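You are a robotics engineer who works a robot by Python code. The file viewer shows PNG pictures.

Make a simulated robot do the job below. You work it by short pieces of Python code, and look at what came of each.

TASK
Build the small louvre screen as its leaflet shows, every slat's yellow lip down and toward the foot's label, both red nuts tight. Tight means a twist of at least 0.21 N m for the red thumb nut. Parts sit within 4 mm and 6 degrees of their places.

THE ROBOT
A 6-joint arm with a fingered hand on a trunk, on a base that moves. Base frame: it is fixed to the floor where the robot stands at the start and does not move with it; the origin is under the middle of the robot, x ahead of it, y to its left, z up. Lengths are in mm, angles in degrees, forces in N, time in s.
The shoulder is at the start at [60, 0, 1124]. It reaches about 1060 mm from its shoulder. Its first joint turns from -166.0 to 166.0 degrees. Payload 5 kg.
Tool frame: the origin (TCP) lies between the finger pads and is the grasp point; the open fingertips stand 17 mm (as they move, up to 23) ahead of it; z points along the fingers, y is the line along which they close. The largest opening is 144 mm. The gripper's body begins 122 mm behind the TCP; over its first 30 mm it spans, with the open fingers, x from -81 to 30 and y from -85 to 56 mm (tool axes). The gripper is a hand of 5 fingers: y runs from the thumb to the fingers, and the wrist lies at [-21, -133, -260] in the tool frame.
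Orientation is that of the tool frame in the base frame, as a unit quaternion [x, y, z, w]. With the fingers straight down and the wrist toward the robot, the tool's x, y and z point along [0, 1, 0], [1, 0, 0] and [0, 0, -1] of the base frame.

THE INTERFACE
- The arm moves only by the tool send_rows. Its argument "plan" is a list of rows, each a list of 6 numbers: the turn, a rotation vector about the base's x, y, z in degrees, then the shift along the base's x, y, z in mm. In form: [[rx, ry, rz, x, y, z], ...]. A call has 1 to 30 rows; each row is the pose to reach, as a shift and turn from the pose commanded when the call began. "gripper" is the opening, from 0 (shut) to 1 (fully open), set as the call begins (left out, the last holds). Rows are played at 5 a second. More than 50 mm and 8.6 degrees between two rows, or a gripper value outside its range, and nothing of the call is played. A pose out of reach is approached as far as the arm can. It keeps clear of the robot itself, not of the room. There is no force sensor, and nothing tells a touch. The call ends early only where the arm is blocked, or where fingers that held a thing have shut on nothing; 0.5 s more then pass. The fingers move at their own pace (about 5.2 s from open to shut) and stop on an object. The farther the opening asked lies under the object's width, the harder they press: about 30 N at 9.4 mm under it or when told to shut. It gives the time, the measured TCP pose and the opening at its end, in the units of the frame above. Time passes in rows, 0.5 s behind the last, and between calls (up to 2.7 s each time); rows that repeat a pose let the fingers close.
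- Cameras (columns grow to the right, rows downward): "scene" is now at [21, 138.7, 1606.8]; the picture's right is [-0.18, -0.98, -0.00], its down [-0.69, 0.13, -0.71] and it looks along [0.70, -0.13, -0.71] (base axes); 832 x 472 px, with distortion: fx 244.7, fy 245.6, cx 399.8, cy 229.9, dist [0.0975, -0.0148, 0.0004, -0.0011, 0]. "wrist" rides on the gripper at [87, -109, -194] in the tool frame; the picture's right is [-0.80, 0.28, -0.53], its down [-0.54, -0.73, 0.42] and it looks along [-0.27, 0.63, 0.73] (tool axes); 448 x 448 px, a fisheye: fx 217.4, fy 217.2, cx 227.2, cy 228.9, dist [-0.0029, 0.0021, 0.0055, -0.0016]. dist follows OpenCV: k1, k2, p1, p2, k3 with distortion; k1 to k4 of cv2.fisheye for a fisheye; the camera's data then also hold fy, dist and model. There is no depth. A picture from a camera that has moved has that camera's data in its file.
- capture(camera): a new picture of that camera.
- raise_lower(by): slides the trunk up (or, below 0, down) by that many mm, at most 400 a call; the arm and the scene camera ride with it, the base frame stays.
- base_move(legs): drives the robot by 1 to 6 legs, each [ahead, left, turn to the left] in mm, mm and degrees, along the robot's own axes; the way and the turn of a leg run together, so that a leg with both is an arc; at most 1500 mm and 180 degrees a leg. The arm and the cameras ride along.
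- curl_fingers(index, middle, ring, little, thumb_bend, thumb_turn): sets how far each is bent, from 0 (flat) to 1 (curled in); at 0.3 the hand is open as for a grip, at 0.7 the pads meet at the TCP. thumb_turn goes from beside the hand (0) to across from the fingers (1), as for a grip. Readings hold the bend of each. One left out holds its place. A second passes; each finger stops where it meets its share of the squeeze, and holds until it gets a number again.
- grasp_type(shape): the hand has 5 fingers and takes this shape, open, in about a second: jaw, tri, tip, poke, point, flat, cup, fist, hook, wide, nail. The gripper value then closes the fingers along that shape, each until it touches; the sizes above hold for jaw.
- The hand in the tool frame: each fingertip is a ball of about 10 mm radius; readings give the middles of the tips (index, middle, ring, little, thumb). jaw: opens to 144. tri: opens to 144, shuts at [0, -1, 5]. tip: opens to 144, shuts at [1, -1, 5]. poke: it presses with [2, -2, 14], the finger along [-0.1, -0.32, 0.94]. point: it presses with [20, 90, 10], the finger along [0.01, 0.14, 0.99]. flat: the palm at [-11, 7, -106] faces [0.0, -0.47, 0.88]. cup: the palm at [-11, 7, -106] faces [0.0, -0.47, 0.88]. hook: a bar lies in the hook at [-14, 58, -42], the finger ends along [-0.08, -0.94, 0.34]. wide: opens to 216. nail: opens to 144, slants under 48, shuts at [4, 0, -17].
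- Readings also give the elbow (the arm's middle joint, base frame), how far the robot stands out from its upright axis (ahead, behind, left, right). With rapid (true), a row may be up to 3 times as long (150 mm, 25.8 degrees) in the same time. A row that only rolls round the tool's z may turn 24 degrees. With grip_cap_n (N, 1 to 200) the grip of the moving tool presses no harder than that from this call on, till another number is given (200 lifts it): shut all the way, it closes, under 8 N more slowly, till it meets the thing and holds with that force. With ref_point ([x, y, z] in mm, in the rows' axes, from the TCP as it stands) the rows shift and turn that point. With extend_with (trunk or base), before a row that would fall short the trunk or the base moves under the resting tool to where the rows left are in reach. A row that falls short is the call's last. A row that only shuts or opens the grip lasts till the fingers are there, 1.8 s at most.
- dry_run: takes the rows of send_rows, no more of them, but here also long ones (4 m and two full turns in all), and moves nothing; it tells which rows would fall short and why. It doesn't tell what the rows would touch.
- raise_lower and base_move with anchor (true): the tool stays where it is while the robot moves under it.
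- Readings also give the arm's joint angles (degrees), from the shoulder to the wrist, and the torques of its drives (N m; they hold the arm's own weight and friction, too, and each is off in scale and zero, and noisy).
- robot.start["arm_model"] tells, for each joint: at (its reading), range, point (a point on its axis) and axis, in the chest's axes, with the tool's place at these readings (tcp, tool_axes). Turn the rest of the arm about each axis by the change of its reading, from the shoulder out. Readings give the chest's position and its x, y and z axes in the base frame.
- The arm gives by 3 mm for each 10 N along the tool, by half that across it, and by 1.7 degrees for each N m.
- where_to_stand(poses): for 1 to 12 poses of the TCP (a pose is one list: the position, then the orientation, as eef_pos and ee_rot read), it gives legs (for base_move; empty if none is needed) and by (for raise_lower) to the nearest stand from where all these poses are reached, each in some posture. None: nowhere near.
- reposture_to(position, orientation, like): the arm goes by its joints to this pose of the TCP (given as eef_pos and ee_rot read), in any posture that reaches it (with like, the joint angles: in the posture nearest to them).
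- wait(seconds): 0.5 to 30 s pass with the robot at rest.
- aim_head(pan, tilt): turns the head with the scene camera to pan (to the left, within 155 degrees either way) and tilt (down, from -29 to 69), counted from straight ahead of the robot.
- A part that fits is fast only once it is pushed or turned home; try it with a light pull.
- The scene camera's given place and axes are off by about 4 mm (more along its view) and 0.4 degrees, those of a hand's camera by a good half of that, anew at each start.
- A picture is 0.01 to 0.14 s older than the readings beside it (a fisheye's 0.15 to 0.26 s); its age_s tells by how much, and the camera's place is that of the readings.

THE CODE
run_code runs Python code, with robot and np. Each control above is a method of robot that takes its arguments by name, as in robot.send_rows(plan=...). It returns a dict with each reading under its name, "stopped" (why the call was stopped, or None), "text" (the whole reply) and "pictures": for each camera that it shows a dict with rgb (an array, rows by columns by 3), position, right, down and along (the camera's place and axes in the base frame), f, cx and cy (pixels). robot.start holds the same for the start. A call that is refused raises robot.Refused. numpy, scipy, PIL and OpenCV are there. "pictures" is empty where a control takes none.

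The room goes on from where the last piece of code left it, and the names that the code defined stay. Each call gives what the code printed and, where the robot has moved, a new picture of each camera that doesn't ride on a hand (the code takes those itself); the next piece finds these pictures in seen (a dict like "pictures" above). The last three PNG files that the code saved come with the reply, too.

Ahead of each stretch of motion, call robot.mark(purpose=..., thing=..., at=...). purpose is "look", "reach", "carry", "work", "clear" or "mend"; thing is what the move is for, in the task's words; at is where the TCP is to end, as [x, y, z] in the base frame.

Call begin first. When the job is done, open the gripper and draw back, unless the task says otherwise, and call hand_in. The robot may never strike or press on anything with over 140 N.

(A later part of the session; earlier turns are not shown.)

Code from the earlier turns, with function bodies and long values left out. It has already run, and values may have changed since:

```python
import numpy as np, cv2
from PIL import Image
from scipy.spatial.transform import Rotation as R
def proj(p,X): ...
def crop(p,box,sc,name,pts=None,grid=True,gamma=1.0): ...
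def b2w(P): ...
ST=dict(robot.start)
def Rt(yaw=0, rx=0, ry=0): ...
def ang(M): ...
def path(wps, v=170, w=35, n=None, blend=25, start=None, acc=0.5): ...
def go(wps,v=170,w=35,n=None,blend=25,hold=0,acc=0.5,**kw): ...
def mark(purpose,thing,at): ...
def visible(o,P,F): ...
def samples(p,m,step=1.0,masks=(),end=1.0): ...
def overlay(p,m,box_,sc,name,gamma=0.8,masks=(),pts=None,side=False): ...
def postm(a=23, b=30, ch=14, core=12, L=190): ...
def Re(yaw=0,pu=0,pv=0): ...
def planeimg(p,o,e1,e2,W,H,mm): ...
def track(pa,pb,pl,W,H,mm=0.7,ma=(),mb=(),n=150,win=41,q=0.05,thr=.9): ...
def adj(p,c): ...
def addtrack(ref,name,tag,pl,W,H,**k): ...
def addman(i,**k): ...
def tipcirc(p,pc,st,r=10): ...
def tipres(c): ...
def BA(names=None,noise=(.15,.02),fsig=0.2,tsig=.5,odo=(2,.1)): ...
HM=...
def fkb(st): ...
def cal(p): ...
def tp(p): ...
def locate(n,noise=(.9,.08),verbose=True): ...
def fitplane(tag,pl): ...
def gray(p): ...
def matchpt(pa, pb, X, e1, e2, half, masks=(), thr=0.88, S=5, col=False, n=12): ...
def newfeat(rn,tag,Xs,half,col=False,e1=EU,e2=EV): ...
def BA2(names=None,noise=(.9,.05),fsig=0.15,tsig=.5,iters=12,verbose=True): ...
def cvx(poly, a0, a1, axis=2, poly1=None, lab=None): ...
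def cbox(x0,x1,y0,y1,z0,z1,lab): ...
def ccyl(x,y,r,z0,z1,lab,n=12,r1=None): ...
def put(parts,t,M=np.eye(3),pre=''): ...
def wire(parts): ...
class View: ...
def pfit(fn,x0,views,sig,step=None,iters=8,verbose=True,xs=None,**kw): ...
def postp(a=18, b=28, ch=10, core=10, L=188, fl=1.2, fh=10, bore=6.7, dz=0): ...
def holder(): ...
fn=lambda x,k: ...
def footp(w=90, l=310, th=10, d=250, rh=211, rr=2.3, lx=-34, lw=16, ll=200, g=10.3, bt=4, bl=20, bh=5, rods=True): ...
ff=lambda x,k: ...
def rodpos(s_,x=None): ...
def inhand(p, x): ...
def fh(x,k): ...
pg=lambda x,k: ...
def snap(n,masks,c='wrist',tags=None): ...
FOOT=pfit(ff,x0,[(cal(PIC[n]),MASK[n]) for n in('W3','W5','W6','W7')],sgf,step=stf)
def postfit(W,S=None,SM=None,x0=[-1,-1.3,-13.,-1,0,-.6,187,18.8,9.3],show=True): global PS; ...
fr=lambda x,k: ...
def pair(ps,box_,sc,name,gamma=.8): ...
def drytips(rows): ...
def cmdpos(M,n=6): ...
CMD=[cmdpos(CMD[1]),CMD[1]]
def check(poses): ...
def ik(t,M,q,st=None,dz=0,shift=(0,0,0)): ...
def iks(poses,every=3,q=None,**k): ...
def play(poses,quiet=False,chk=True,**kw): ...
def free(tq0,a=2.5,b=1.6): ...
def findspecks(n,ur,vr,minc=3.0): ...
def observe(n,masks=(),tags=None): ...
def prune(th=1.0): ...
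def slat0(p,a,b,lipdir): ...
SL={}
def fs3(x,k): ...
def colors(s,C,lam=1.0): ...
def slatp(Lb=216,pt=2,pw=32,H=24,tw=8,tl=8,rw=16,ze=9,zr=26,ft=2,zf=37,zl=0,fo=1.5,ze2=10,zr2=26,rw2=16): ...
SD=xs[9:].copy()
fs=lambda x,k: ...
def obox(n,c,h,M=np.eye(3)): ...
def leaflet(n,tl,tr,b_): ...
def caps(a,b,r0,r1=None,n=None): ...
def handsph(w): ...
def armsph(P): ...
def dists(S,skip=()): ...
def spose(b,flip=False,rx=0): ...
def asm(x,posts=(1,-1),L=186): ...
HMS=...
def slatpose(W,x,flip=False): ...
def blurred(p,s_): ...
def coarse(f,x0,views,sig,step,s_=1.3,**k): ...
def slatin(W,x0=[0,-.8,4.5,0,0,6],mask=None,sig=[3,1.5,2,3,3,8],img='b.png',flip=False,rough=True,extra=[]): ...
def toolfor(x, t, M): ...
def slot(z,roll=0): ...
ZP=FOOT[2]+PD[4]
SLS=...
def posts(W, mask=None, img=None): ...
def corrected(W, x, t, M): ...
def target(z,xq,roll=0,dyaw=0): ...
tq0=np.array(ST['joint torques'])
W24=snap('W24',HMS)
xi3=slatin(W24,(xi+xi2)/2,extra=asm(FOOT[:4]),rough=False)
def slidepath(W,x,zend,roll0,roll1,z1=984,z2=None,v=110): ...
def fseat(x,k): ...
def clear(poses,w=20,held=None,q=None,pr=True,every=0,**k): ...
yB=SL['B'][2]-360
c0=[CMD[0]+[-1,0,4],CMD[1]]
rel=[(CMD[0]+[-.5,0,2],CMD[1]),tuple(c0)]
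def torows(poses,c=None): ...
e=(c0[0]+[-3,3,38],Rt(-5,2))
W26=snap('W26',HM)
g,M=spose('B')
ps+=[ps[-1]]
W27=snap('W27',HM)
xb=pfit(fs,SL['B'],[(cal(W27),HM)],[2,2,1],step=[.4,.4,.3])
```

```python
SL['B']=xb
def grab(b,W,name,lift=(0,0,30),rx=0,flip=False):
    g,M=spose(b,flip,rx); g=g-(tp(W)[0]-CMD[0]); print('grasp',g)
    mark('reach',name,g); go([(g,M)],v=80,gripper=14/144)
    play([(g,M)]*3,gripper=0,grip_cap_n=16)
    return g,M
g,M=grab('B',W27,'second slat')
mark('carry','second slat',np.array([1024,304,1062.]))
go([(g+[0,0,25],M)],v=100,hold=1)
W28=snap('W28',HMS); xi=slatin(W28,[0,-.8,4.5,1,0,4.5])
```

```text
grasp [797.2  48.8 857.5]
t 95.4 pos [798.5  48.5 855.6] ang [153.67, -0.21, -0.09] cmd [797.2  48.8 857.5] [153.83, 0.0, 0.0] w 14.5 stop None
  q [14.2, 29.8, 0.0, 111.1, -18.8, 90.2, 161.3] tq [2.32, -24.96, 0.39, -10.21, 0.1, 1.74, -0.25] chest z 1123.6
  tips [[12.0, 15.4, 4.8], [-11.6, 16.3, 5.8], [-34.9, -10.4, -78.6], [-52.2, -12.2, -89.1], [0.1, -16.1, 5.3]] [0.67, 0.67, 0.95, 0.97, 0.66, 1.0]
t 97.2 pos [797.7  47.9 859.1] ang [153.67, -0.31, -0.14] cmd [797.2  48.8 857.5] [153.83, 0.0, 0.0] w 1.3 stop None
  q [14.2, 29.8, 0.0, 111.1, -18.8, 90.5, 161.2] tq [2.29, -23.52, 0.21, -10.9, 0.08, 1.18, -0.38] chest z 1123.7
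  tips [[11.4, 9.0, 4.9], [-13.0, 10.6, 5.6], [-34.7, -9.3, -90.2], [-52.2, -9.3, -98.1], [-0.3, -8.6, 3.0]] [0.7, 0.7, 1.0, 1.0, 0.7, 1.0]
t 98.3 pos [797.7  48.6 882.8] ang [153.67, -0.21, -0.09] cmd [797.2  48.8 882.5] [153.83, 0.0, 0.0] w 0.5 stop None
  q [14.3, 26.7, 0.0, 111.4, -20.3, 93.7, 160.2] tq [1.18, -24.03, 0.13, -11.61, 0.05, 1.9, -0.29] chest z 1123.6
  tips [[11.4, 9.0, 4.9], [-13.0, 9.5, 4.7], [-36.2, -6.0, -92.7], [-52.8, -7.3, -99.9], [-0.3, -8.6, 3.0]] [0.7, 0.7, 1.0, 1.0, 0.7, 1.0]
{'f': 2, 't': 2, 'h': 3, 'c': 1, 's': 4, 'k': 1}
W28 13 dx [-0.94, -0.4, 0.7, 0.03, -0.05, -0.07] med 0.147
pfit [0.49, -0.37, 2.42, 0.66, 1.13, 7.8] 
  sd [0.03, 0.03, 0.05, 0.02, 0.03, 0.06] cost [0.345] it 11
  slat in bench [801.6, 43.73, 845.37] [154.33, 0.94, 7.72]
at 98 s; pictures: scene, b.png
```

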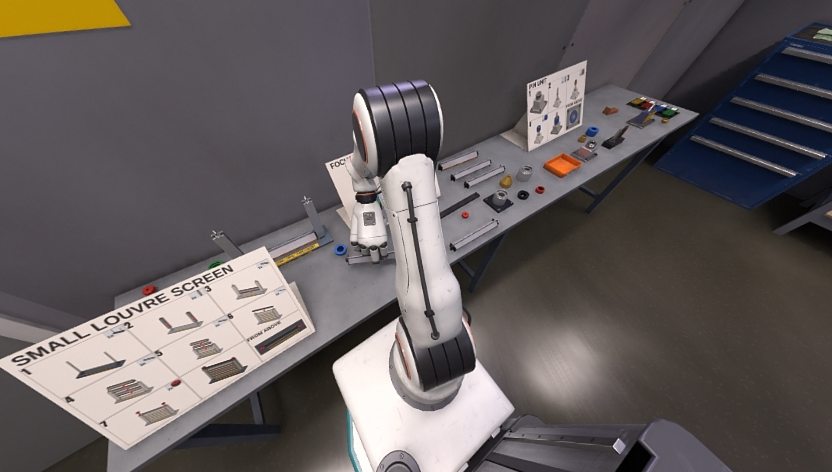

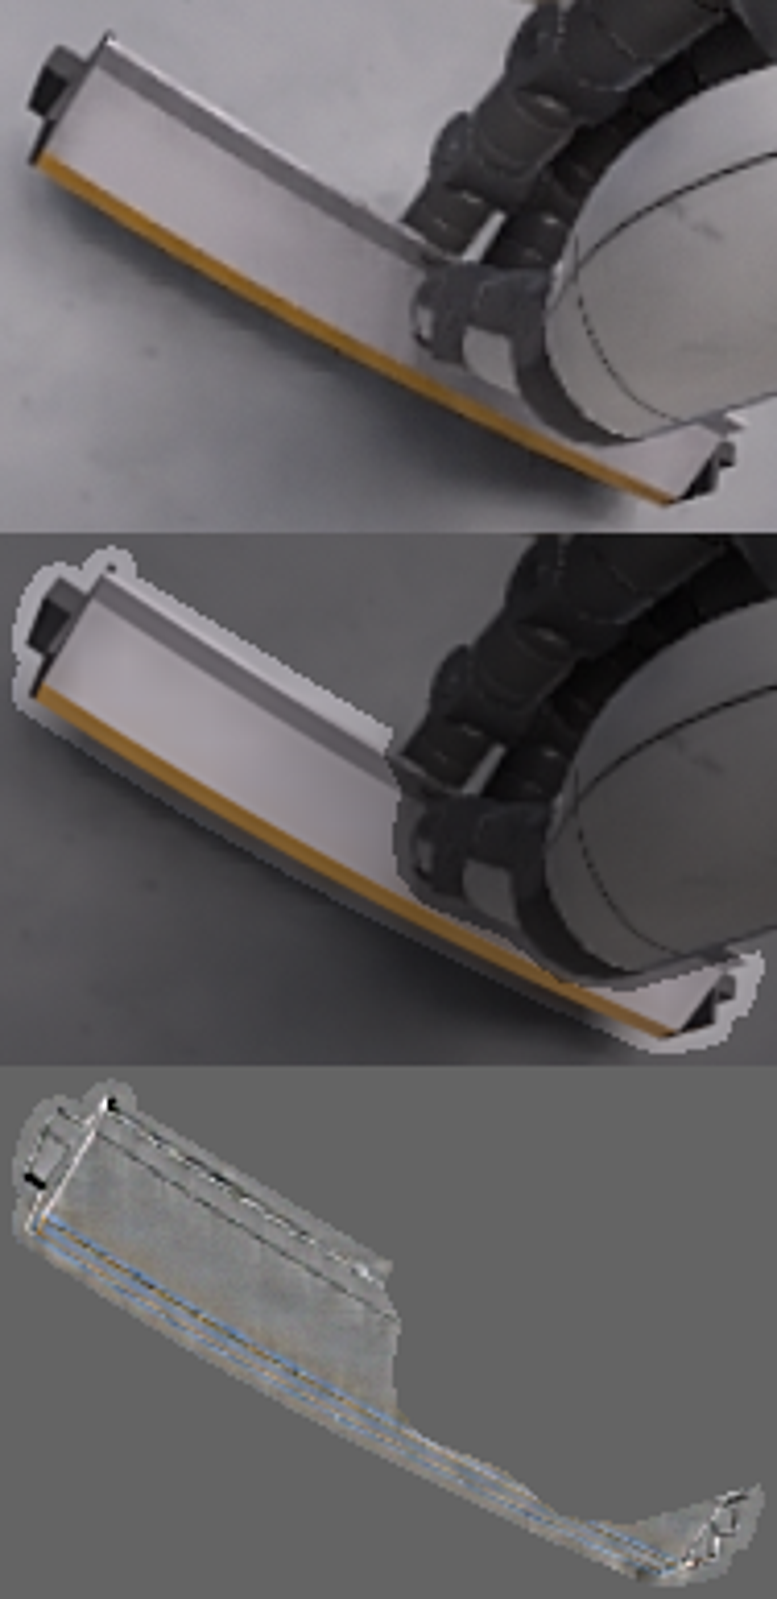

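```python
T,MT=toolfor(xi,*slot(ZP+7,roll=1.5)); print(T,ang(MT))
ps=path([(CMD[0]+[5,10,45],Rt(yB+14)),(np.array([840,130,1010.]),Rt(-125)),(np.array([915,240,1075.]),Rt(-50,-3)),(T+[-8,-2,24],MT),(T,MT)],v=150,w=41,blend=22)
ps+=[ps[-1]]
clear(ps,w=2,held=SLS)
clear(ps[:-6],w=2,held=SLS)
assert min(v[0] for v in clear.best.values())>12 and len(ps)<=31
if len(ps)==31: ps=ps[:30]
mark('carry','second slat',T); play(ps)
W29=snap('W29',HMS); xi=slatin(W29,xi,rough=True,extra=asm(FOOT[:4]))
posts.extra=put(slatp(*SD),*slatpose(W29,xi),'S'); xq2=posts(W29,img='a.png')
```

```text
[1023.6  302.1 1060.8] [-1.3 -6.3 -1.1]
30 rows;  clear {('part', 'table'): (30, 0), ('part', 'postR'): (7, 28), ('part', 'rodR'): (3, 27), ('part', 'postL'): (3, 28), ('part', 'rodL'): (5, 28)} 
  qmin [-29.8  -1.1 109.6 -66.4  29.1  44.5] qmax [ 13.6  26.2 117.8 -21.4 107.1 159.3] qend [-20.8   5.2 114.1 -47.5  29.1  46. ] maxstep [3.1 2.1 1.3 5.7 7.4 8.7]
24 rows;  clear {('part', 'table'): (30, 0), ('part', 'postR'): (15, 15), ('part', 'rodR'): (24, 15)} 
  qmin [-29.8  -1.1 109.6 -66.4  52.3  66.4] qmax [ 13.6  26.2 117.8 -21.4 107.1 159.3] qend [-26.4  -0.6 117.3 -61.2  52.3  66.4] maxstep [3.1 2.1 0.8 4.6 7.4 5.1]
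t 104.9 pos [1021.9  302.4 1060.7] ang [-1.32, -6.22, -1.08] cmd [1023.6  302.1 1060.8] [-1.25, -6.32, -1.06] w 1.2 stop None
  q [-20.8, 5.1, 0.0, 114.4, -47.6, 29.1, 46.3] tq [2.09, -23.58, -0.19, -19.49, -1.04, -1.7, -0.22] chest z 1124.2
  tips [[11.4, 9.0, 4.9], [-13.0, 9.5, 4.7], [-36.2, -6.0, -92.7], [-52.8, -7.3, -99.9], [-0.3, -8.6, 3.0]] [0.7, 0.7, 1.0, 1.0, 0.7, 1.0]
{'o': 52, 'oo': 34, 'f': 2, 't': 1, 'h': 1, 'c': 1, 's': 14, 'k': 2}
W29 107 dx [-1.75, 0.86, -0.02, 0.03, 0.0, 0.07] med 0.043
pfit [0.1, -0.51, 1.85, 0.93, 0.63, 8.44] 
  sd [0.03, 0.04, 0.06, 0.02, 0.04, 0.07] cost [0.387] it 2
  slat in bench [1017.99, 302.82, 1023.39] [-0.47, -0.39, 2.16]
pfit [0.11, 0.37, -0.26, -0.87, 0.29, -0.93, -0.87] 
  sd [0.08, 0.04, 0.06, 0.09, 0.13, 0.19, 0.18] cost [0.613] it 7
at 105 s; pictures: scene, b.png, a.png
```

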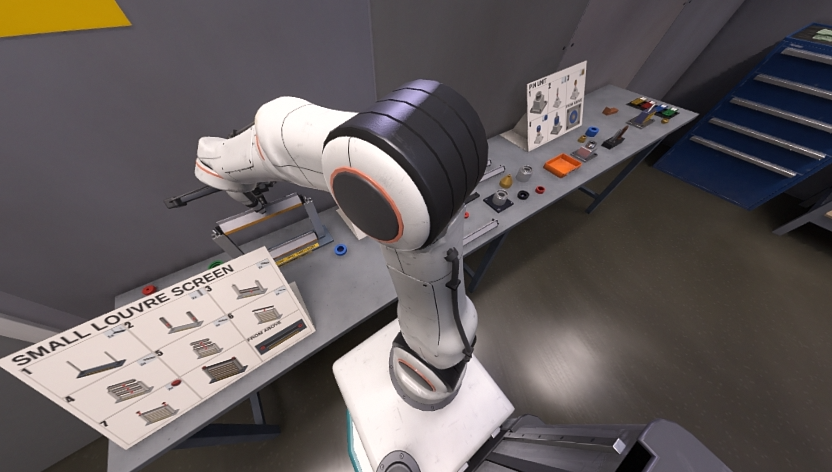

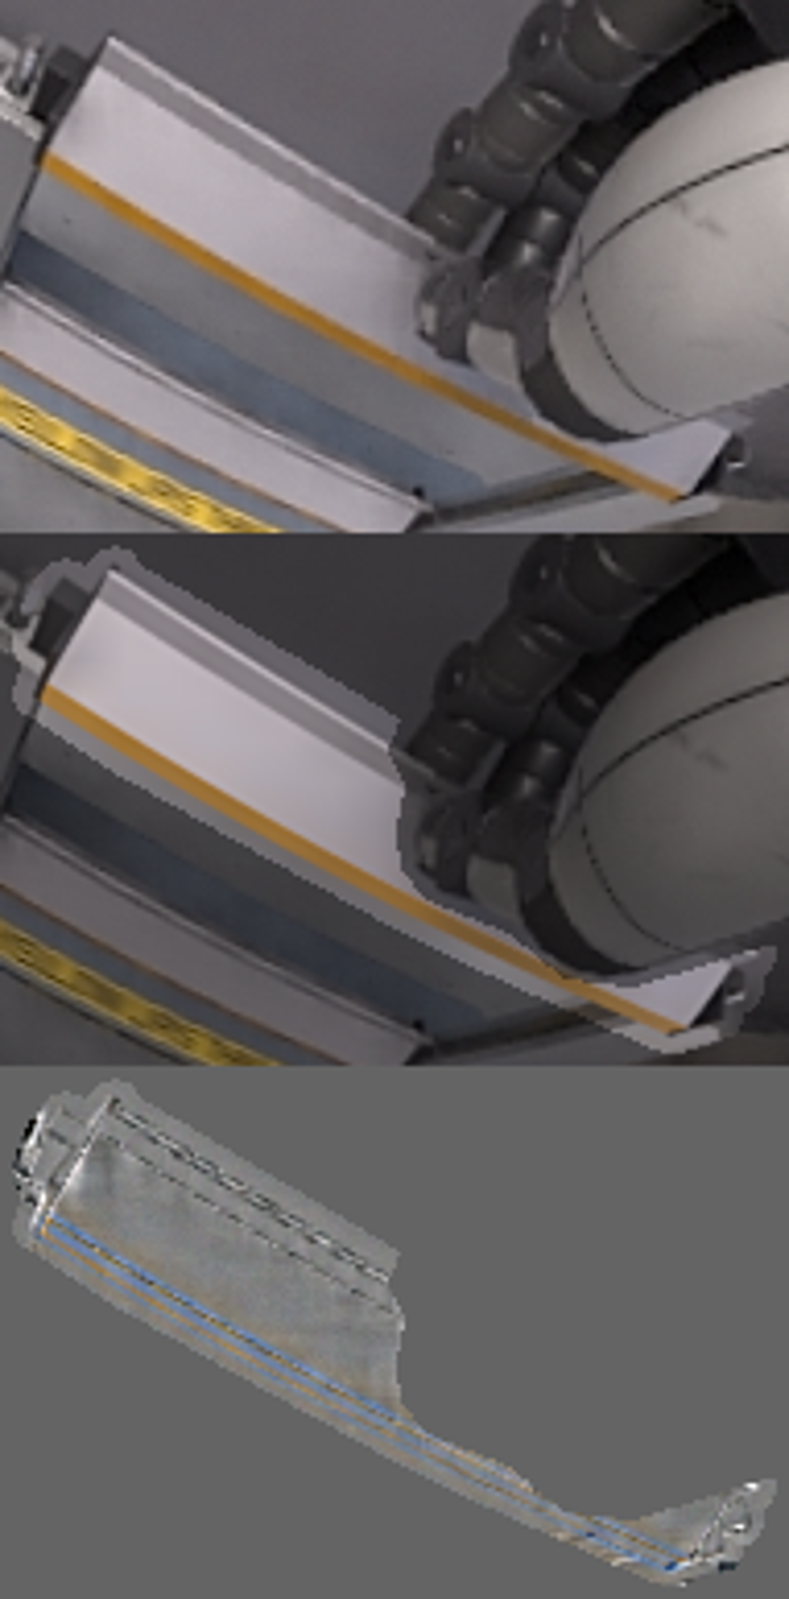

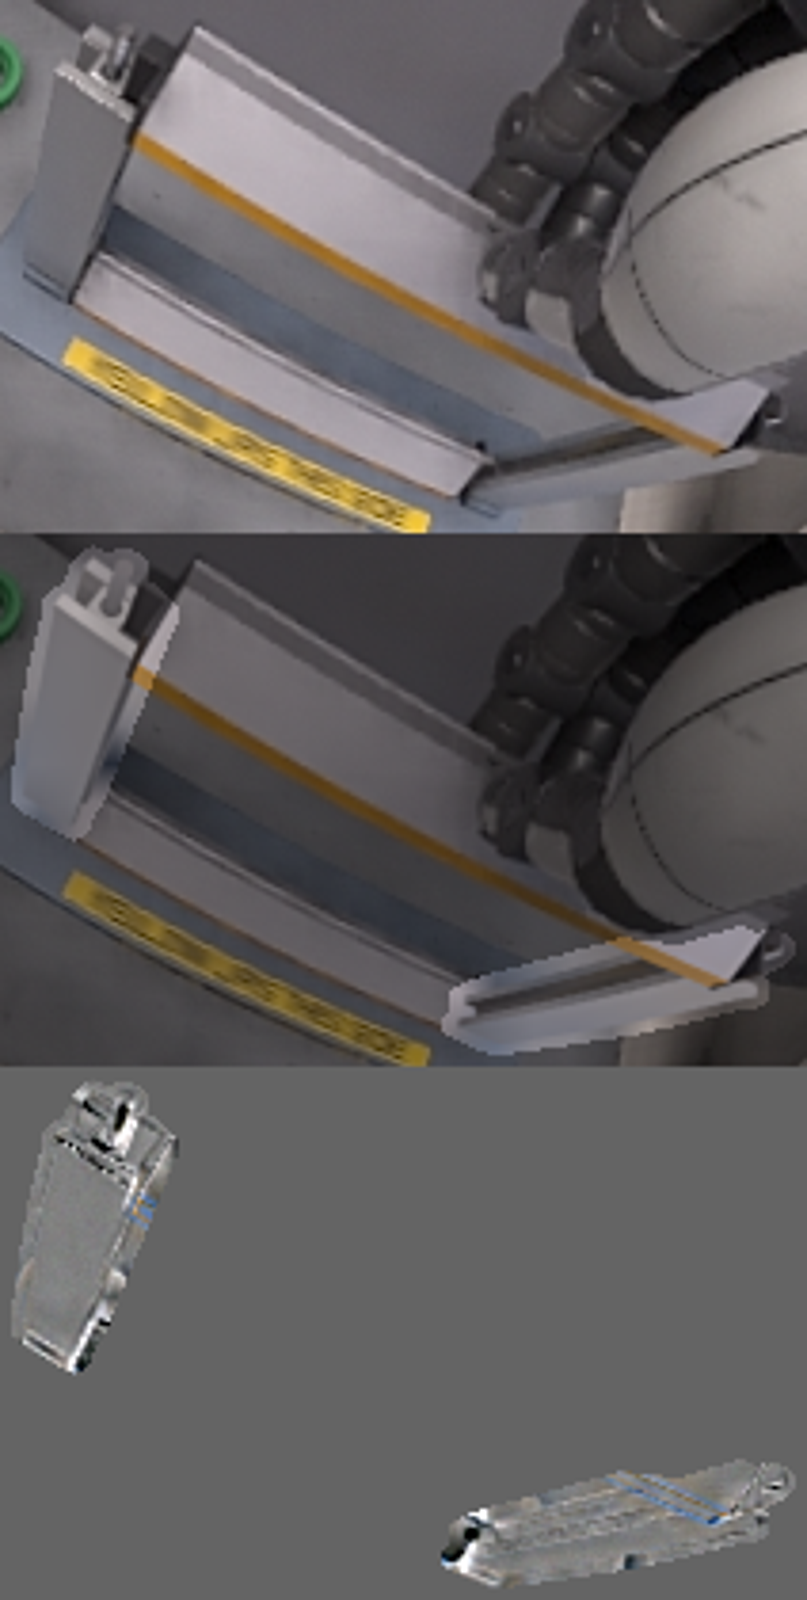

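```python
XQ=np.array([.25,.05,.05,.05])
def start_in(W,x,name,n,roll=2):
    global tq0
    tq0=np.array(ST['joint torques'])
    a=corrected(W,x,*target(ZP+3.5,XQ,roll)); b=corrected(W,x,*target(ZP-6,XQ,roll)); print(a[0],ang(a[1]))
    go([a,b],v=22,blend=1,hold=1,acc=.4)
    free(tq0); W=snap(n,HMS); x=slatin(W,x,rough=False,extra=asm(FOOT[:4])); return W,x
W30,xi2=start_in(W29,xi,'second slat','W30')
```

```text
[1026.2  301.6 1058.3] [-1.5 -6.5 -0.7]
t 106.2 pos [1027.2  301.7 1047.8] ang [-1.32, -6.13, -1.01] cmd [1026.2  301.6 1048.8] [-1.47, -6.47, -0.66] w 1.2 stop None
  q [-20.5, 6.4, 0.0, 114.5, -49.0, 27.6, 48.5] tq [2.34, -23.13, 0.28, -18.5, -1.33, -1.54, -0.27] chest z 1124.3
  tips [[11.4, 9.0, 4.9], [-13.1, 9.5, 4.2], [-36.2, -6.0, -92.7], [-52.8, -7.3, -99.9], [-0.3, -8.6, 3.0]] [0.7, 0.7, 1.0, 1.0, 0.7, 1.0]
  dtq [0.25, 0.45, 0.47, 0.99, -0.29, 0.16, -0.05]
{'o': 49, 'oo': 30, 'f': 2, 't': 1, 'h': 1, 'c': 1, 's': 13, 'k': 2}
W30 99 dx [-1.0, 0.12, 0.16, 0.05, -0.02, -0.02] med 0.04
pfit [-0.07, -0.7, 1.61, 1.67, 0.6, 8.54] 
  sd [0.03, 0.04, 0.06, 0.02, 0.04, 0.08] cost [0.343] it 5
  slat in bench [1022.03, 300.7, 1013.69] [0.28, -0.51, 2.34]
at 106 s; pictures: scene, b.png
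```

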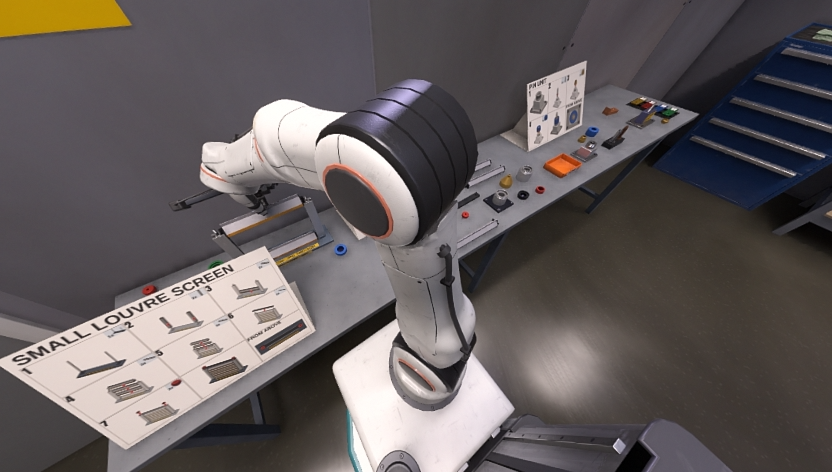

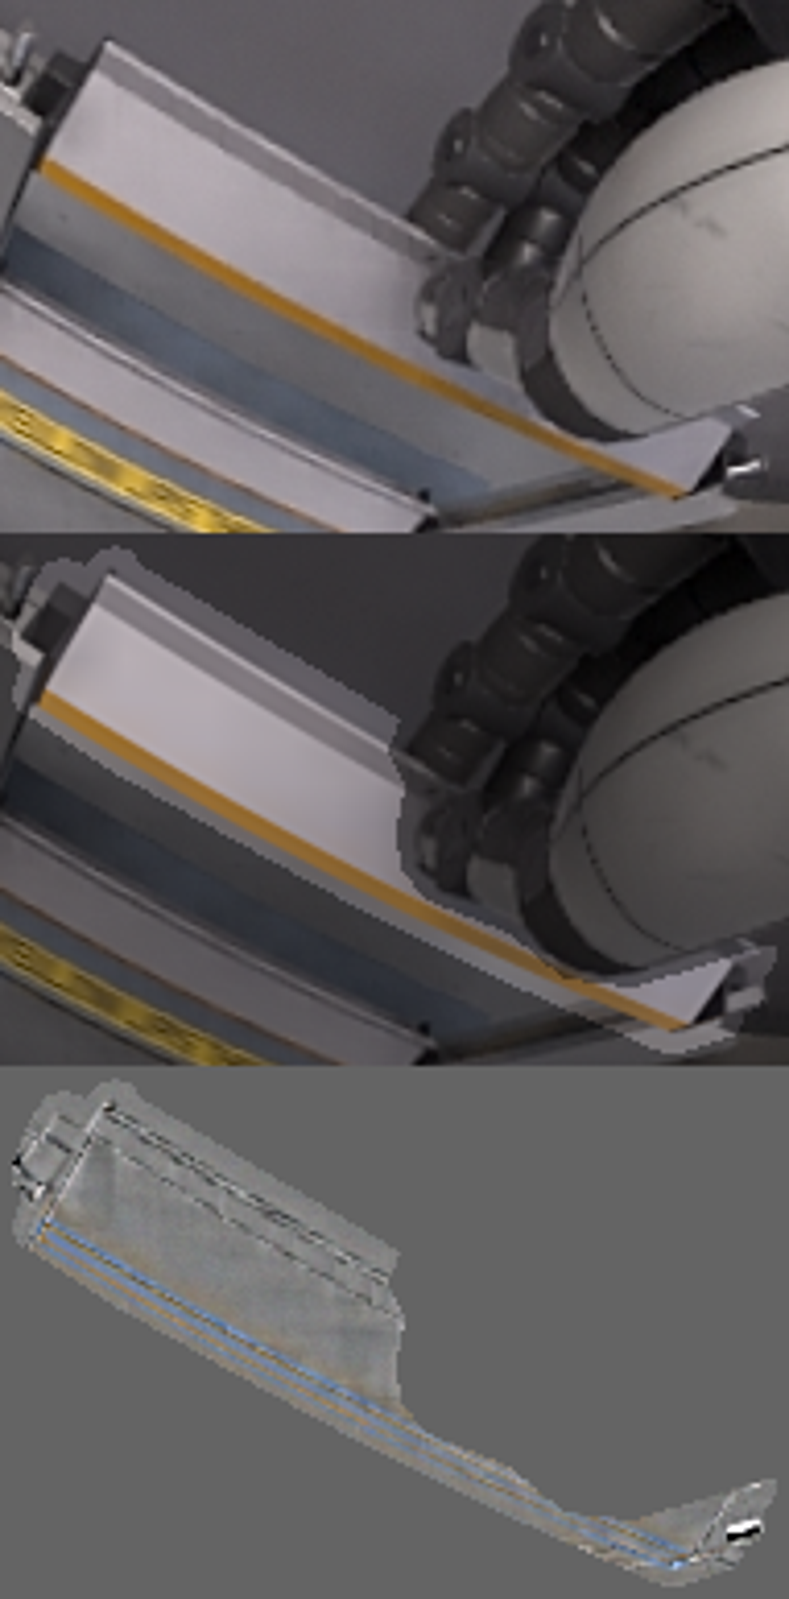

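```python
def ends(W,x,name='a.png',sc=12,h=26):
    ims=[]
    for s_ in(1,-1):
        c=proj(cal(W),rodpos(s_)+[0,-s_*8,-16]).round().astype(int); box=(c[0]-h,c[1]-h,c[0]+h,c[1]+h)
        overlay(cal(W),wire(asm(FOOT[:4])+(put(slatp(*SD),*slatpose(W,x),'S') if x is not None else [])),box,sc,'/tmp/t.jpg',gamma=.7); b=np.array(Image.open('/tmp/t.jpg'))
        crop(W,box,sc,'/tmp/t.jpg',gamma=.7); ims.append(np.concatenate([np.array(Image.open('/tmp/t.jpg')),b],0))
    Image.fromarray(np.concatenate(ims,1)).save(name)
ends(W30,xi2); ends(W24,xi3,'b.png')
posts.extra=put(slatp(*SD),*slatpose(W30,xi2),'S'); xq3=posts(W30)
for W in (W24,W29,W30): print(tp(W)[0].round(2).tolist(),ang(tp(W)[1]).round(2).tolist(),W['cmd'][0].round(2).tolist(),ang(W['cmd'][1]).round(2).tolist())
```

```text
pfit [0.08, 0.31, -0.09, -0.99, 0.7, 0.69, -1.1] 
  sd [0.06, 0.03, 0.06, 0.08, 0.1, 0.14, 0.17] cost [0.587] it 7
[1024.87, 305.45, 1046.18] [-4.53, -4.98, -0.53] [1024.7, 306.55, 1045.97] [-4.61, -5.06, -0.51]
[1021.52, 302.95, 1059.19] [-1.36, -6.29, -0.92] [1023.59, 302.1, 1060.76] [-1.25, -6.32, -1.06]
[1025.89, 301.11, 1049.25] [-1.34, -6.23, -0.93] [1026.21, 301.64, 1048.76] [-1.47, -6.47, -0.66]
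at 106 s; pictures: a.png, b.png
```

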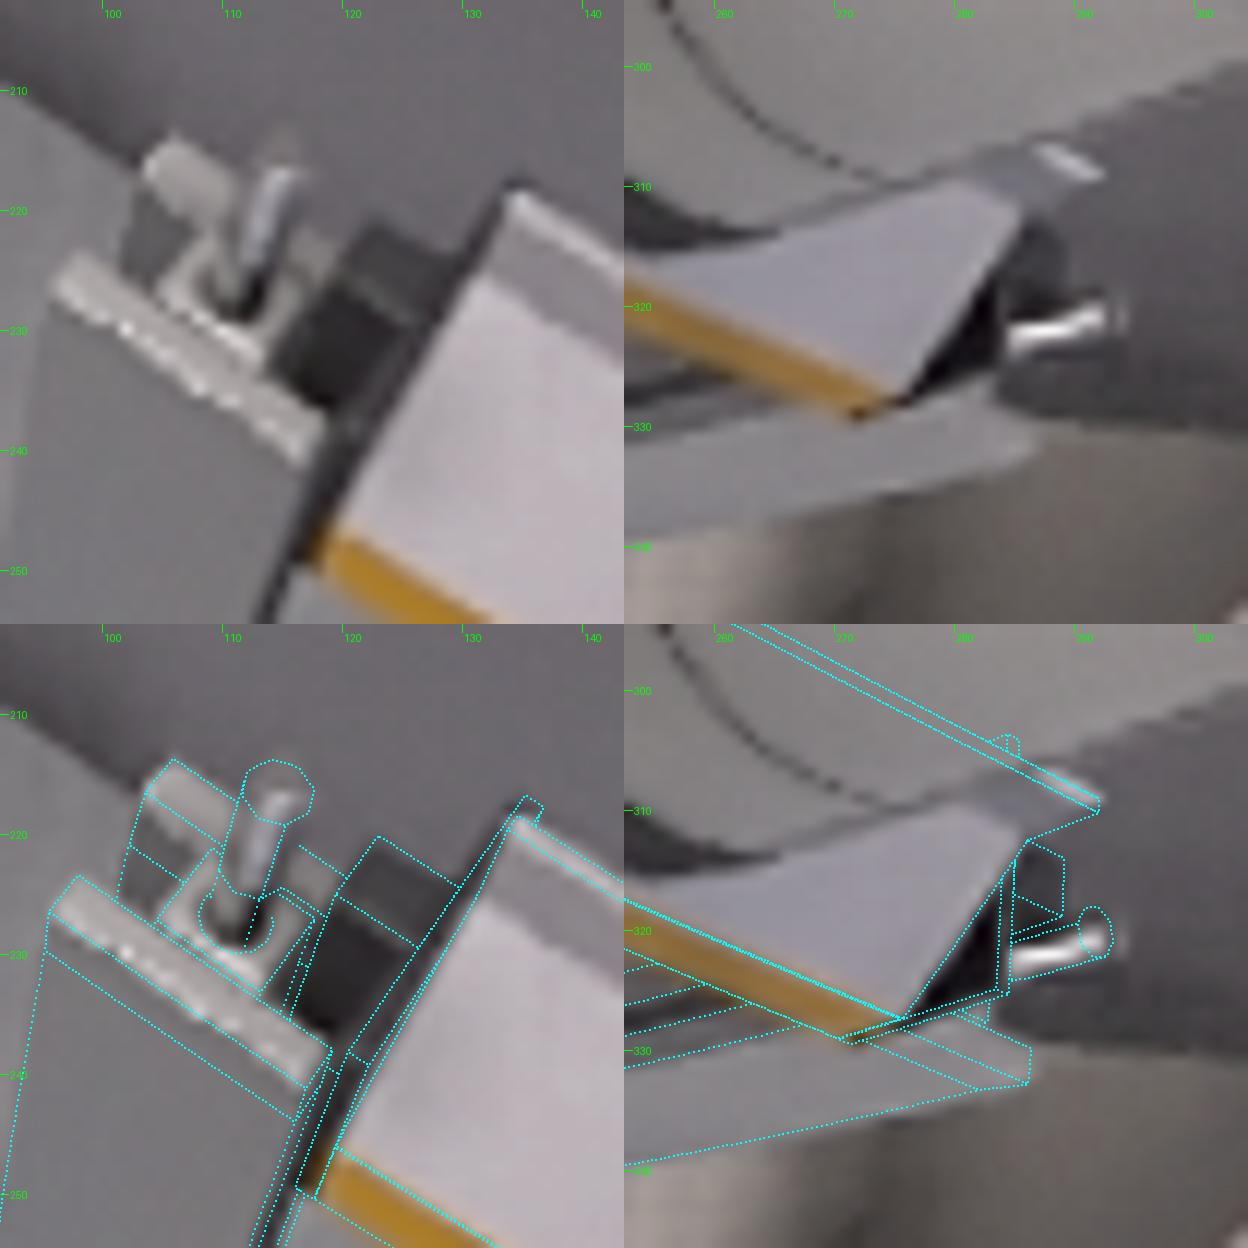

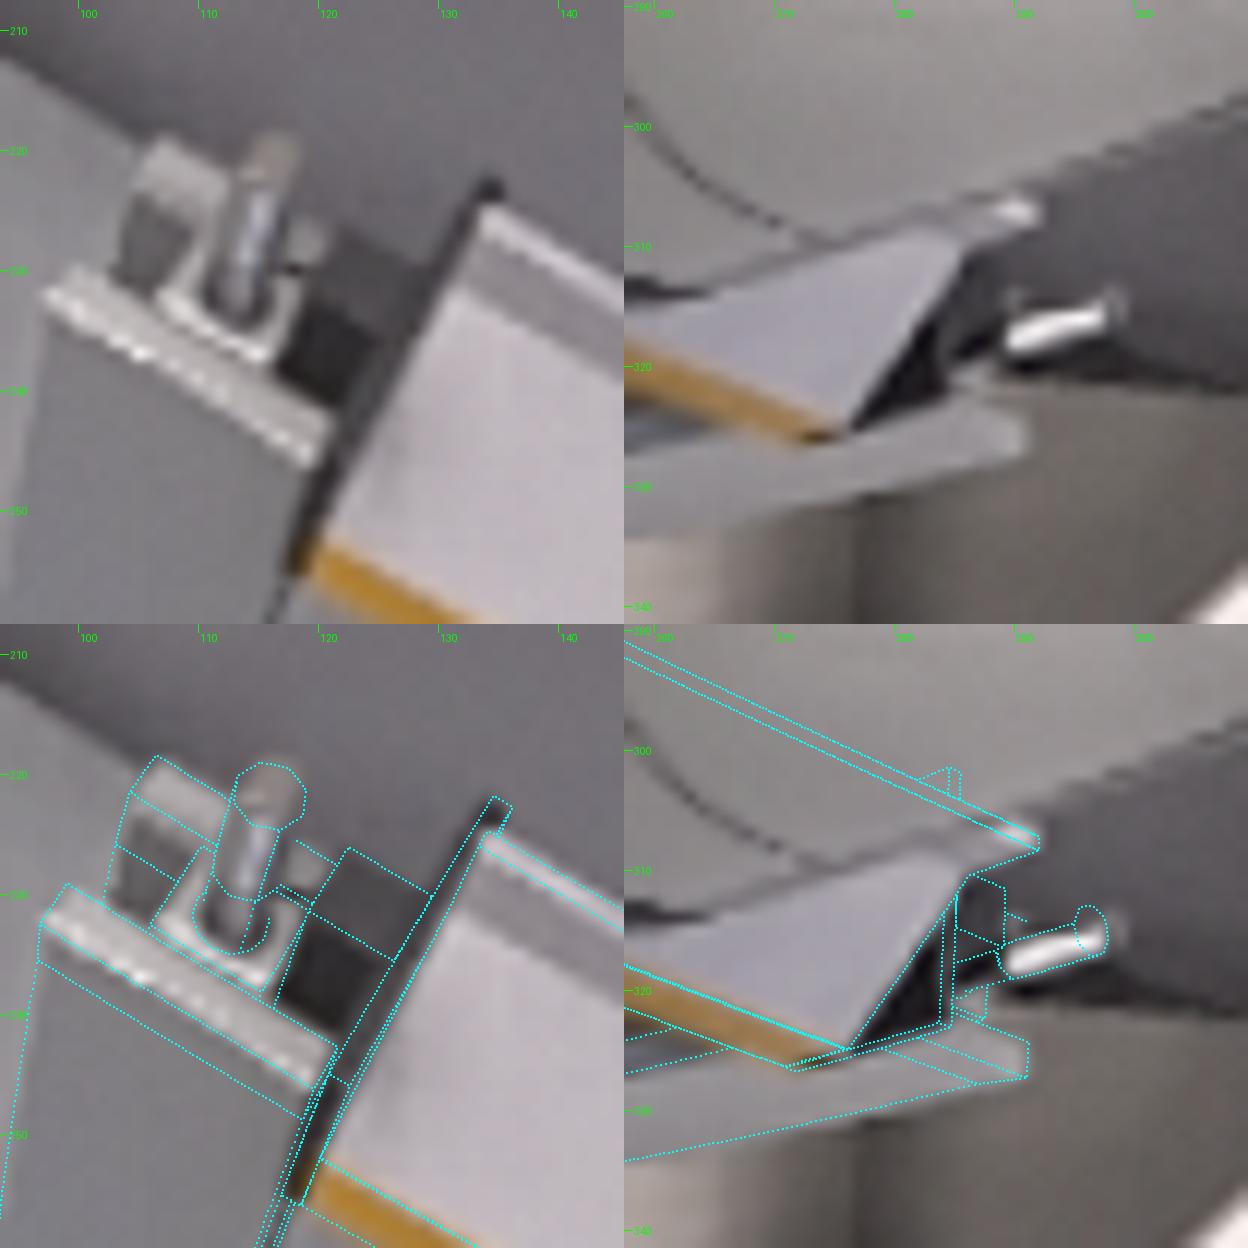

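```python
OFF=np.array([-.1,-.8,.35])
def aimed(x,t,M):
    tt,MM=toolfor(x,t,M); return tt-OFF,MM
xm=(xi+xi2)/2
a=aimed(xm,*target(ZP-4,XQ,2)); b=aimed(xm,*target(ZP-11,XQ,2)); print(CMD[0],a[0],b[0],ang(b[1]))
go([a,b],v=20,blend=1,hold=1,acc=.4); free(tq0)
W31=snap('W31',HMS); xi3=slatin(W31,xi2,rough=True,extra=asm(FOOT[:4]),img=None); ends(W31,xi3); print(tp(W31)[0]-CMD[0])
```

```text
[1026.2  301.6 1048.8] [1024.3  303.4 1048.7] [1024.3  303.4 1041.7] [-1.9 -6.5 -0.5]
t 107.5 pos [1024.1  303.3 1042.7] ang [-1.82, -6.49, -0.68] cmd [1024.3  303.4 1041.7] [-1.95, -6.5, -0.47] w 1.3 stop None
  q [-20.8, 6.7, 0.0, 115.3, -51.3, 26.8, 52.1] tq [1.96, -23.74, 0.62, -18.59, -1.19, -1.53, -0.23] chest z 1124.2
  tips [[11.4, 7.7, 5.4], [-13.1, 9.5, 4.2], [-36.2, -6.0, -92.7], [-52.8, -7.3, -99.9], [-0.3, -8.6, 3.0]] [0.7, 0.7, 1.0, 1.0, 0.7, 1.0]
  dtq [-0.13, -0.16, 0.81, 0.9, -0.15, 0.17, -0.01]
{'o': 23, 'oo': 14, 'f': 2, 't': 1, 'h': 1, 'c': 1, 's': 14, 'k': 2}
W31 58 dx [-1.35, -0.59, 0.59, 0.02, -0.14, -0.03] med 0.044
pfit [-0.09, -0.89, 1.38, 1.75, 0.99, 7.94] 
  sd [0.03, 0.04, 0.06, 0.02, 0.04, 0.07] cost [0.36] it 3
  slat in bench [1020.97, 302.89, 1006.12] [-0.07, 0.22, 1.53]
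[ 0.2 -0.5 -0.2]
at 108 s; pictures: scene, a.png
```

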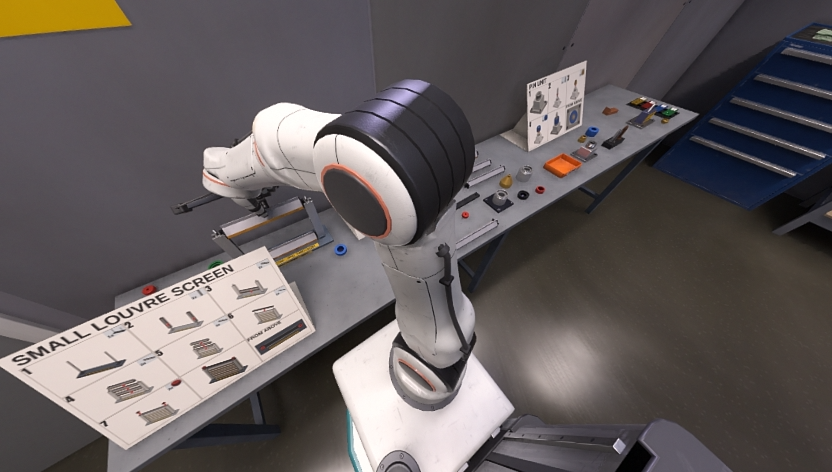

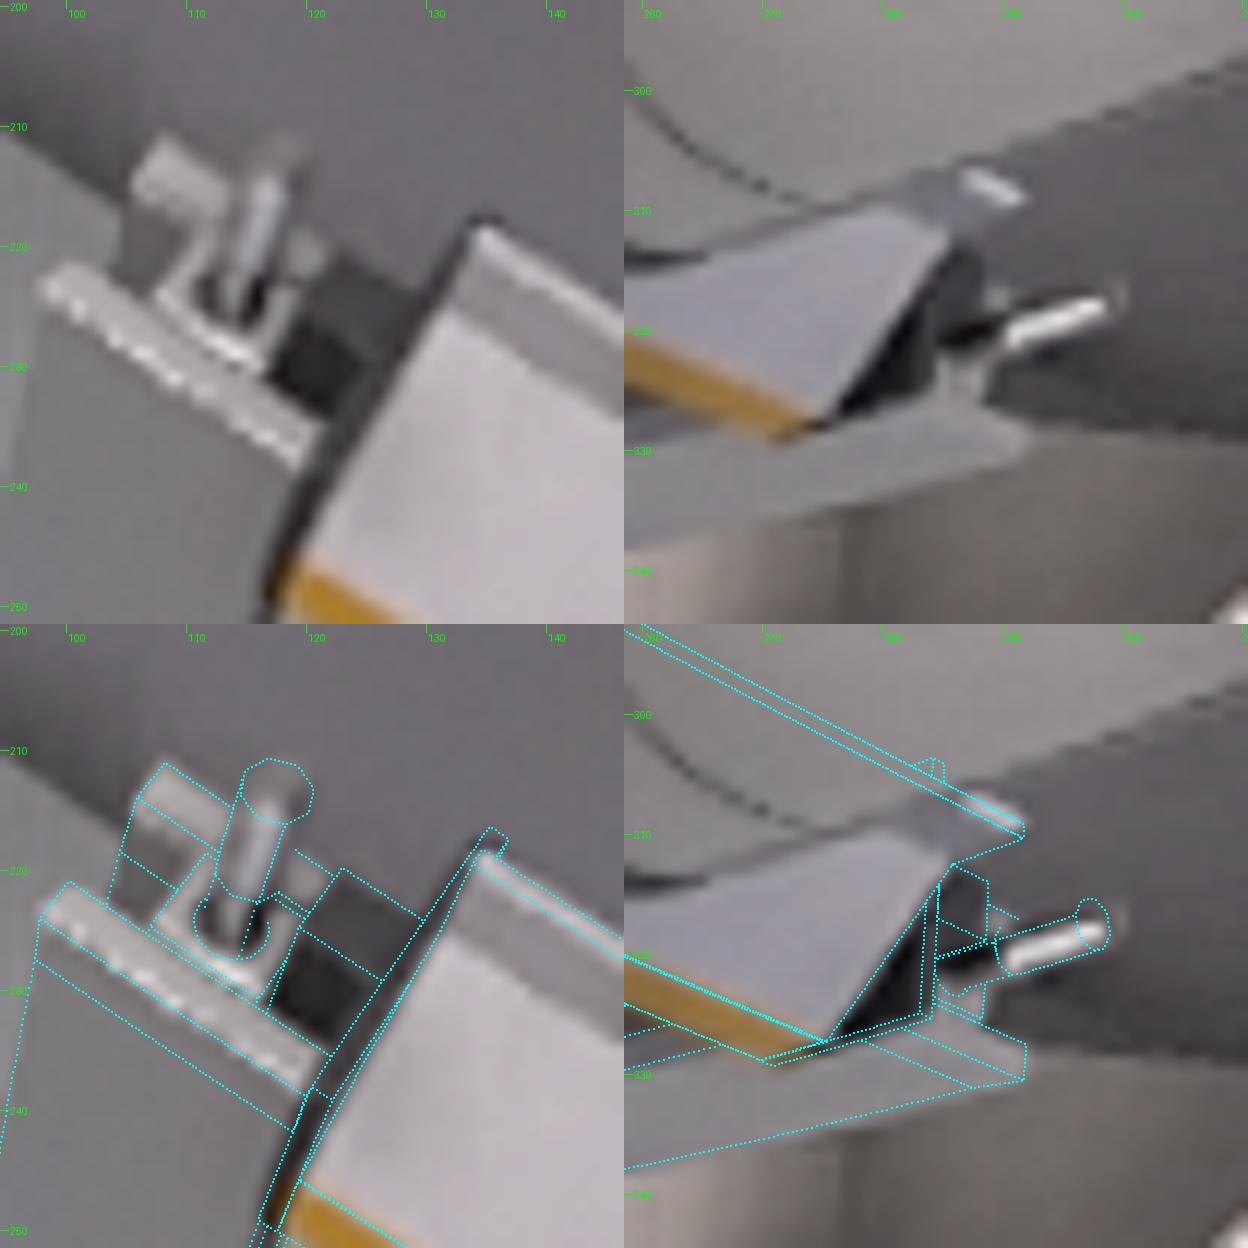

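```python
def slidepath(x,zend,roll1,v=90,off=np.array([.3,.3,1.])):
    z1=max(984,zend+4)
    a=aimed(x,*slot(z1,2.5)); b=aimed(x,*slot(zend,roll1)); b=(b[0]-off*(1017-zend)/185,b[1]); print(a[0],b[0],ang(b[1]))
    return path([a,b] if z1-zend>10 else [b],v=v,blend=10)
for r1 in (4,5.5,7,8.5):
    ps=slidepath(xi3,FOOT[2]+24.3,r1); clear(ps,w=14)
    if clear.best.get(('arm','louvre'),(40,))[0]>=18: break
mark('carry','second slat',ps[-1][0]); play(ps+[ps[-1]])
W32=snap('W32',HMS)
def stack(n): return sum([put(slatp(*SD),*slot(FOOT[2]+24*k),'K%d'%k) for k in range(n)],[])
def seat(W,n,mask,img='a.png'):
    def f(x,k):
        o=FOOT[:3]+np.r_[x[0],x[1],0]; Mf=Re(FOOT[3]+x[2])
        return asm(np.r_[o,FOOT[3]+x[2]])+put(slatp(*SD),o+Mf@[x[3],x[4],24*(n-1)+x[5]],Mf@Re(0,x[6],x[7]),'S')+sum([put(slatp(*SD),o+[0,0,24*k],Mf,'K%d'%k) for k in range(n-1)],[])
    x=pfit(f,np.zeros(8),[(cal(W),mask)],[2,2,1,1,1,4,2,3],step=[.3,.3,.2,.3,.3,.3,.2,.8],iters=10); pfit.V[0].img().save(img); return x
seat(W32,2,HMS); print(tp(W32)[0]-CMD[0])
```

```text
[1024.7  303.4 1019. ] [1025.1  303.2  890.5] [-2.3 -4.  -0.9]
11 rows;  clear {('hand', 'postR'): (33, 10), ('hand', 'louvre'): (18, 9), ('arm', 'louvre'): (9, 10)} 
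  qmin [-20.7   6.9 115.7 -93.   17.9  52.9] qmax [-20.4  22.4 118.7 -51.7  26.3 101.4] qend [-20.4  22.4 118.7 -93.   17.9 101.4] maxstep [0.  2.  0.7 6.4 1.6 7. ]
[1024.7  303.4 1019. ] [1025.7  303.1  890.4] [-2.3 -2.5 -0.9]
11 rows;  clear {('hand', 'postR'): (33, 4), ('hand', 'louvre'): (24, 9), ('arm', 'louvre'): (12, 10)} 
  qmin [-20.6   6.9 115.7 -84.   17.4  52.9] qmax [-20.   22.7 117.6 -51.7  26.3  92.4] qend [-20.   22.7 117.4 -84.   17.4  92.4] maxstep [0.1 2.  0.5 4.9 1.5 5.6]
[1024.7  303.4 1019. ] [1026.3  303.1  890.3] [-2.3 -1.  -1. ]
11 rows;  clear {('hand', 'postR'): (33, 4), ('hand', 'louvre'): (30, 9), ('arm', 'louvre'): (21, 10)} 
  qmin [-20.6   6.9 115.7 -75.   17.4  52.9] qmax [-19.7  23.1 116.7 -51.7  26.3  83.1] qend [-19.7  23.1 116.1 -75.   17.4  83.1] maxstep [0.1 2.1 0.3 3.4 1.4 4.1]
t 110.1 pos [1025.5  301.6  901.4] ang [-2.4, -1.66, -0.65] cmd [1026.3  303.1  890.3] [-2.34, -0.97, -0.96] w 2.4 stop None
  q [-19.8, 22.2, 0.0, 116.0, -73.4, 17.7, 81.3] tq [1.15, -12.02, 0.42, -8.2, -0.23, -0.54, -0.27] chest z 1123.5
  tips [[11.7, 6.3, 3.8], [-13.2, 8.2, 3.1], [-36.2, -6.0, -92.7], [-52.8, -7.3, -99.9], [-0.6, -10.8, 3.8]] [0.71, 0.71, 1.0, 1.0, 0.7, 1.0]
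{'o': 4, 'f': 2, 't': 1, 'h': 1, 's': 11, 'k': 1}
W32 20 dx [0.21, -1.7, 1.03, -0.02, -0.07, 0.07] med 0.106
pfit [0.1, 0.68, -0.12, 0.57, -0.58, 1.65, -0.36, 1.87] 
  sd [0.01, 0.01, 0.0, 0.03, 0.03, 0.03, 0.02, 0.06] cost [0.77] it 9
[ 0.4 -1.  10.7]
at 110 s; pictures: scene, a.png
```

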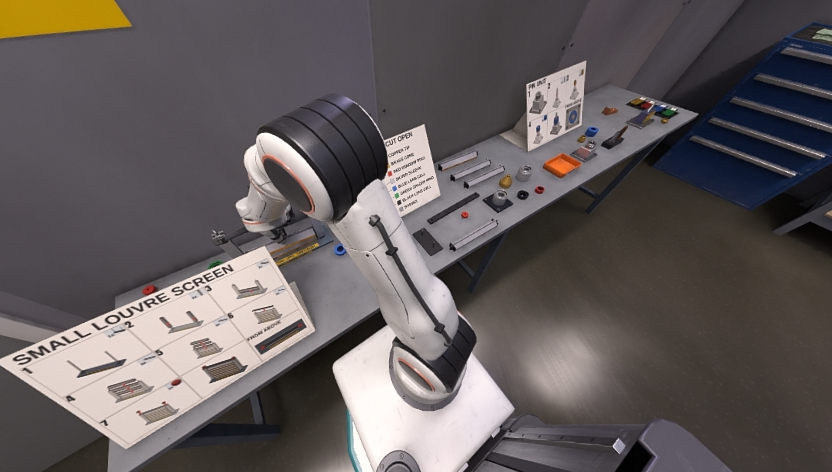

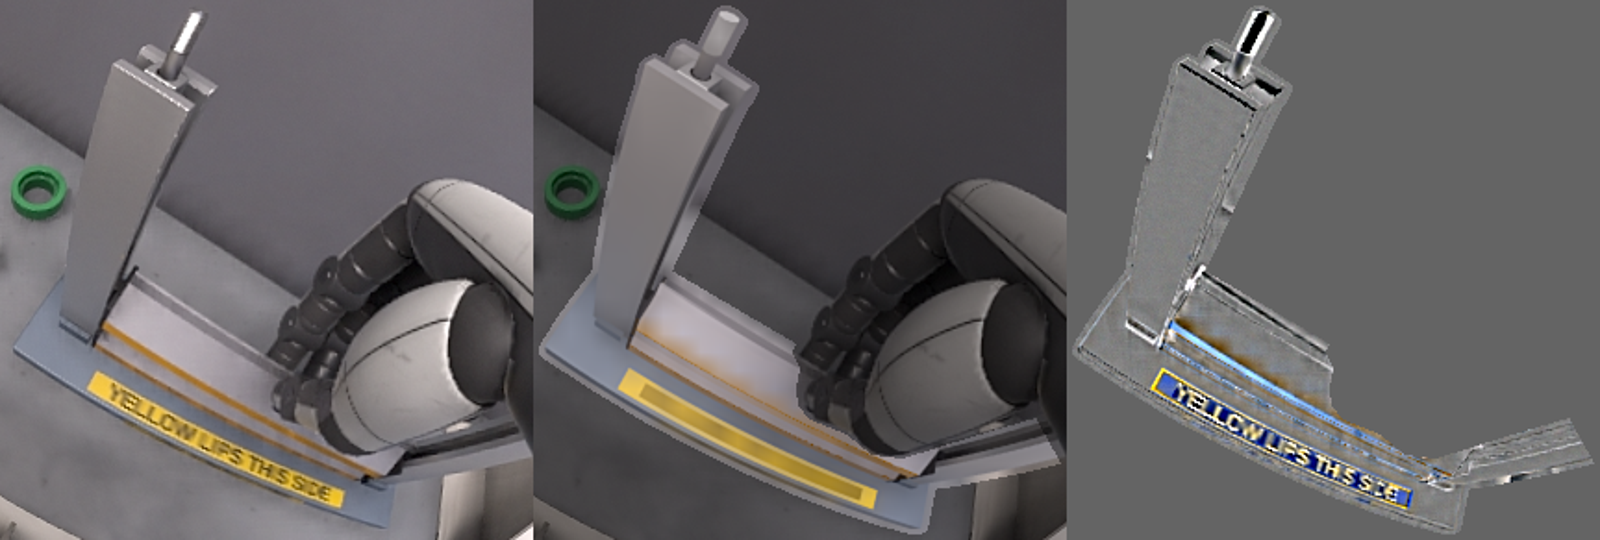

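```python
def seat(W,n,mask,img='a.png',z0=0,H=24):
    def f(x,k):
        o=FOOT[:3]+np.r_[x[0],x[1],0]; Mf=Re(FOOT[3]+x[2])
        return asm(np.r_[o,FOOT[3]+x[2]])+put(slatp(*SD),o+Mf@[x[3],x[4],H*(n-1)+x[5]],Mf@Re(0,x[6],x[7]),'S')+sum([put(slatp(*SD),o+[0,0,H*k],Mf,'K%d'%k) for k in range(n-1)],[])
    x=pfit(f,[0,0,0,0,0,z0,0,0],[(cal(W),mask)],[2,2,1,1,1,4,2,3],step=[.3,.3,.2,.3,.3,.3,.2,.8],iters=10); seat.parts=f(x,0)
    if img: pfit.V[0].img().save(img)
    return x
x=seat(W32,2,HMS,z0=11)
crop(W32,(90,205,170,275),12,'b.png',gamma=.7)
crop(W32,(230,280,310,345),12,'c.png',gamma=.7)
```

```text
pfit [0.1, 0.66, -0.09, -0.44, 0.49, 8.37, 3.3, 4.02] 
  sd [0.01, 0.01, 0.01, 0.03, 0.02, 0.04, 0.02, 0.07] cost [0.654] it 9
at 110 s; pictures: a.png, b.png, c.png
```

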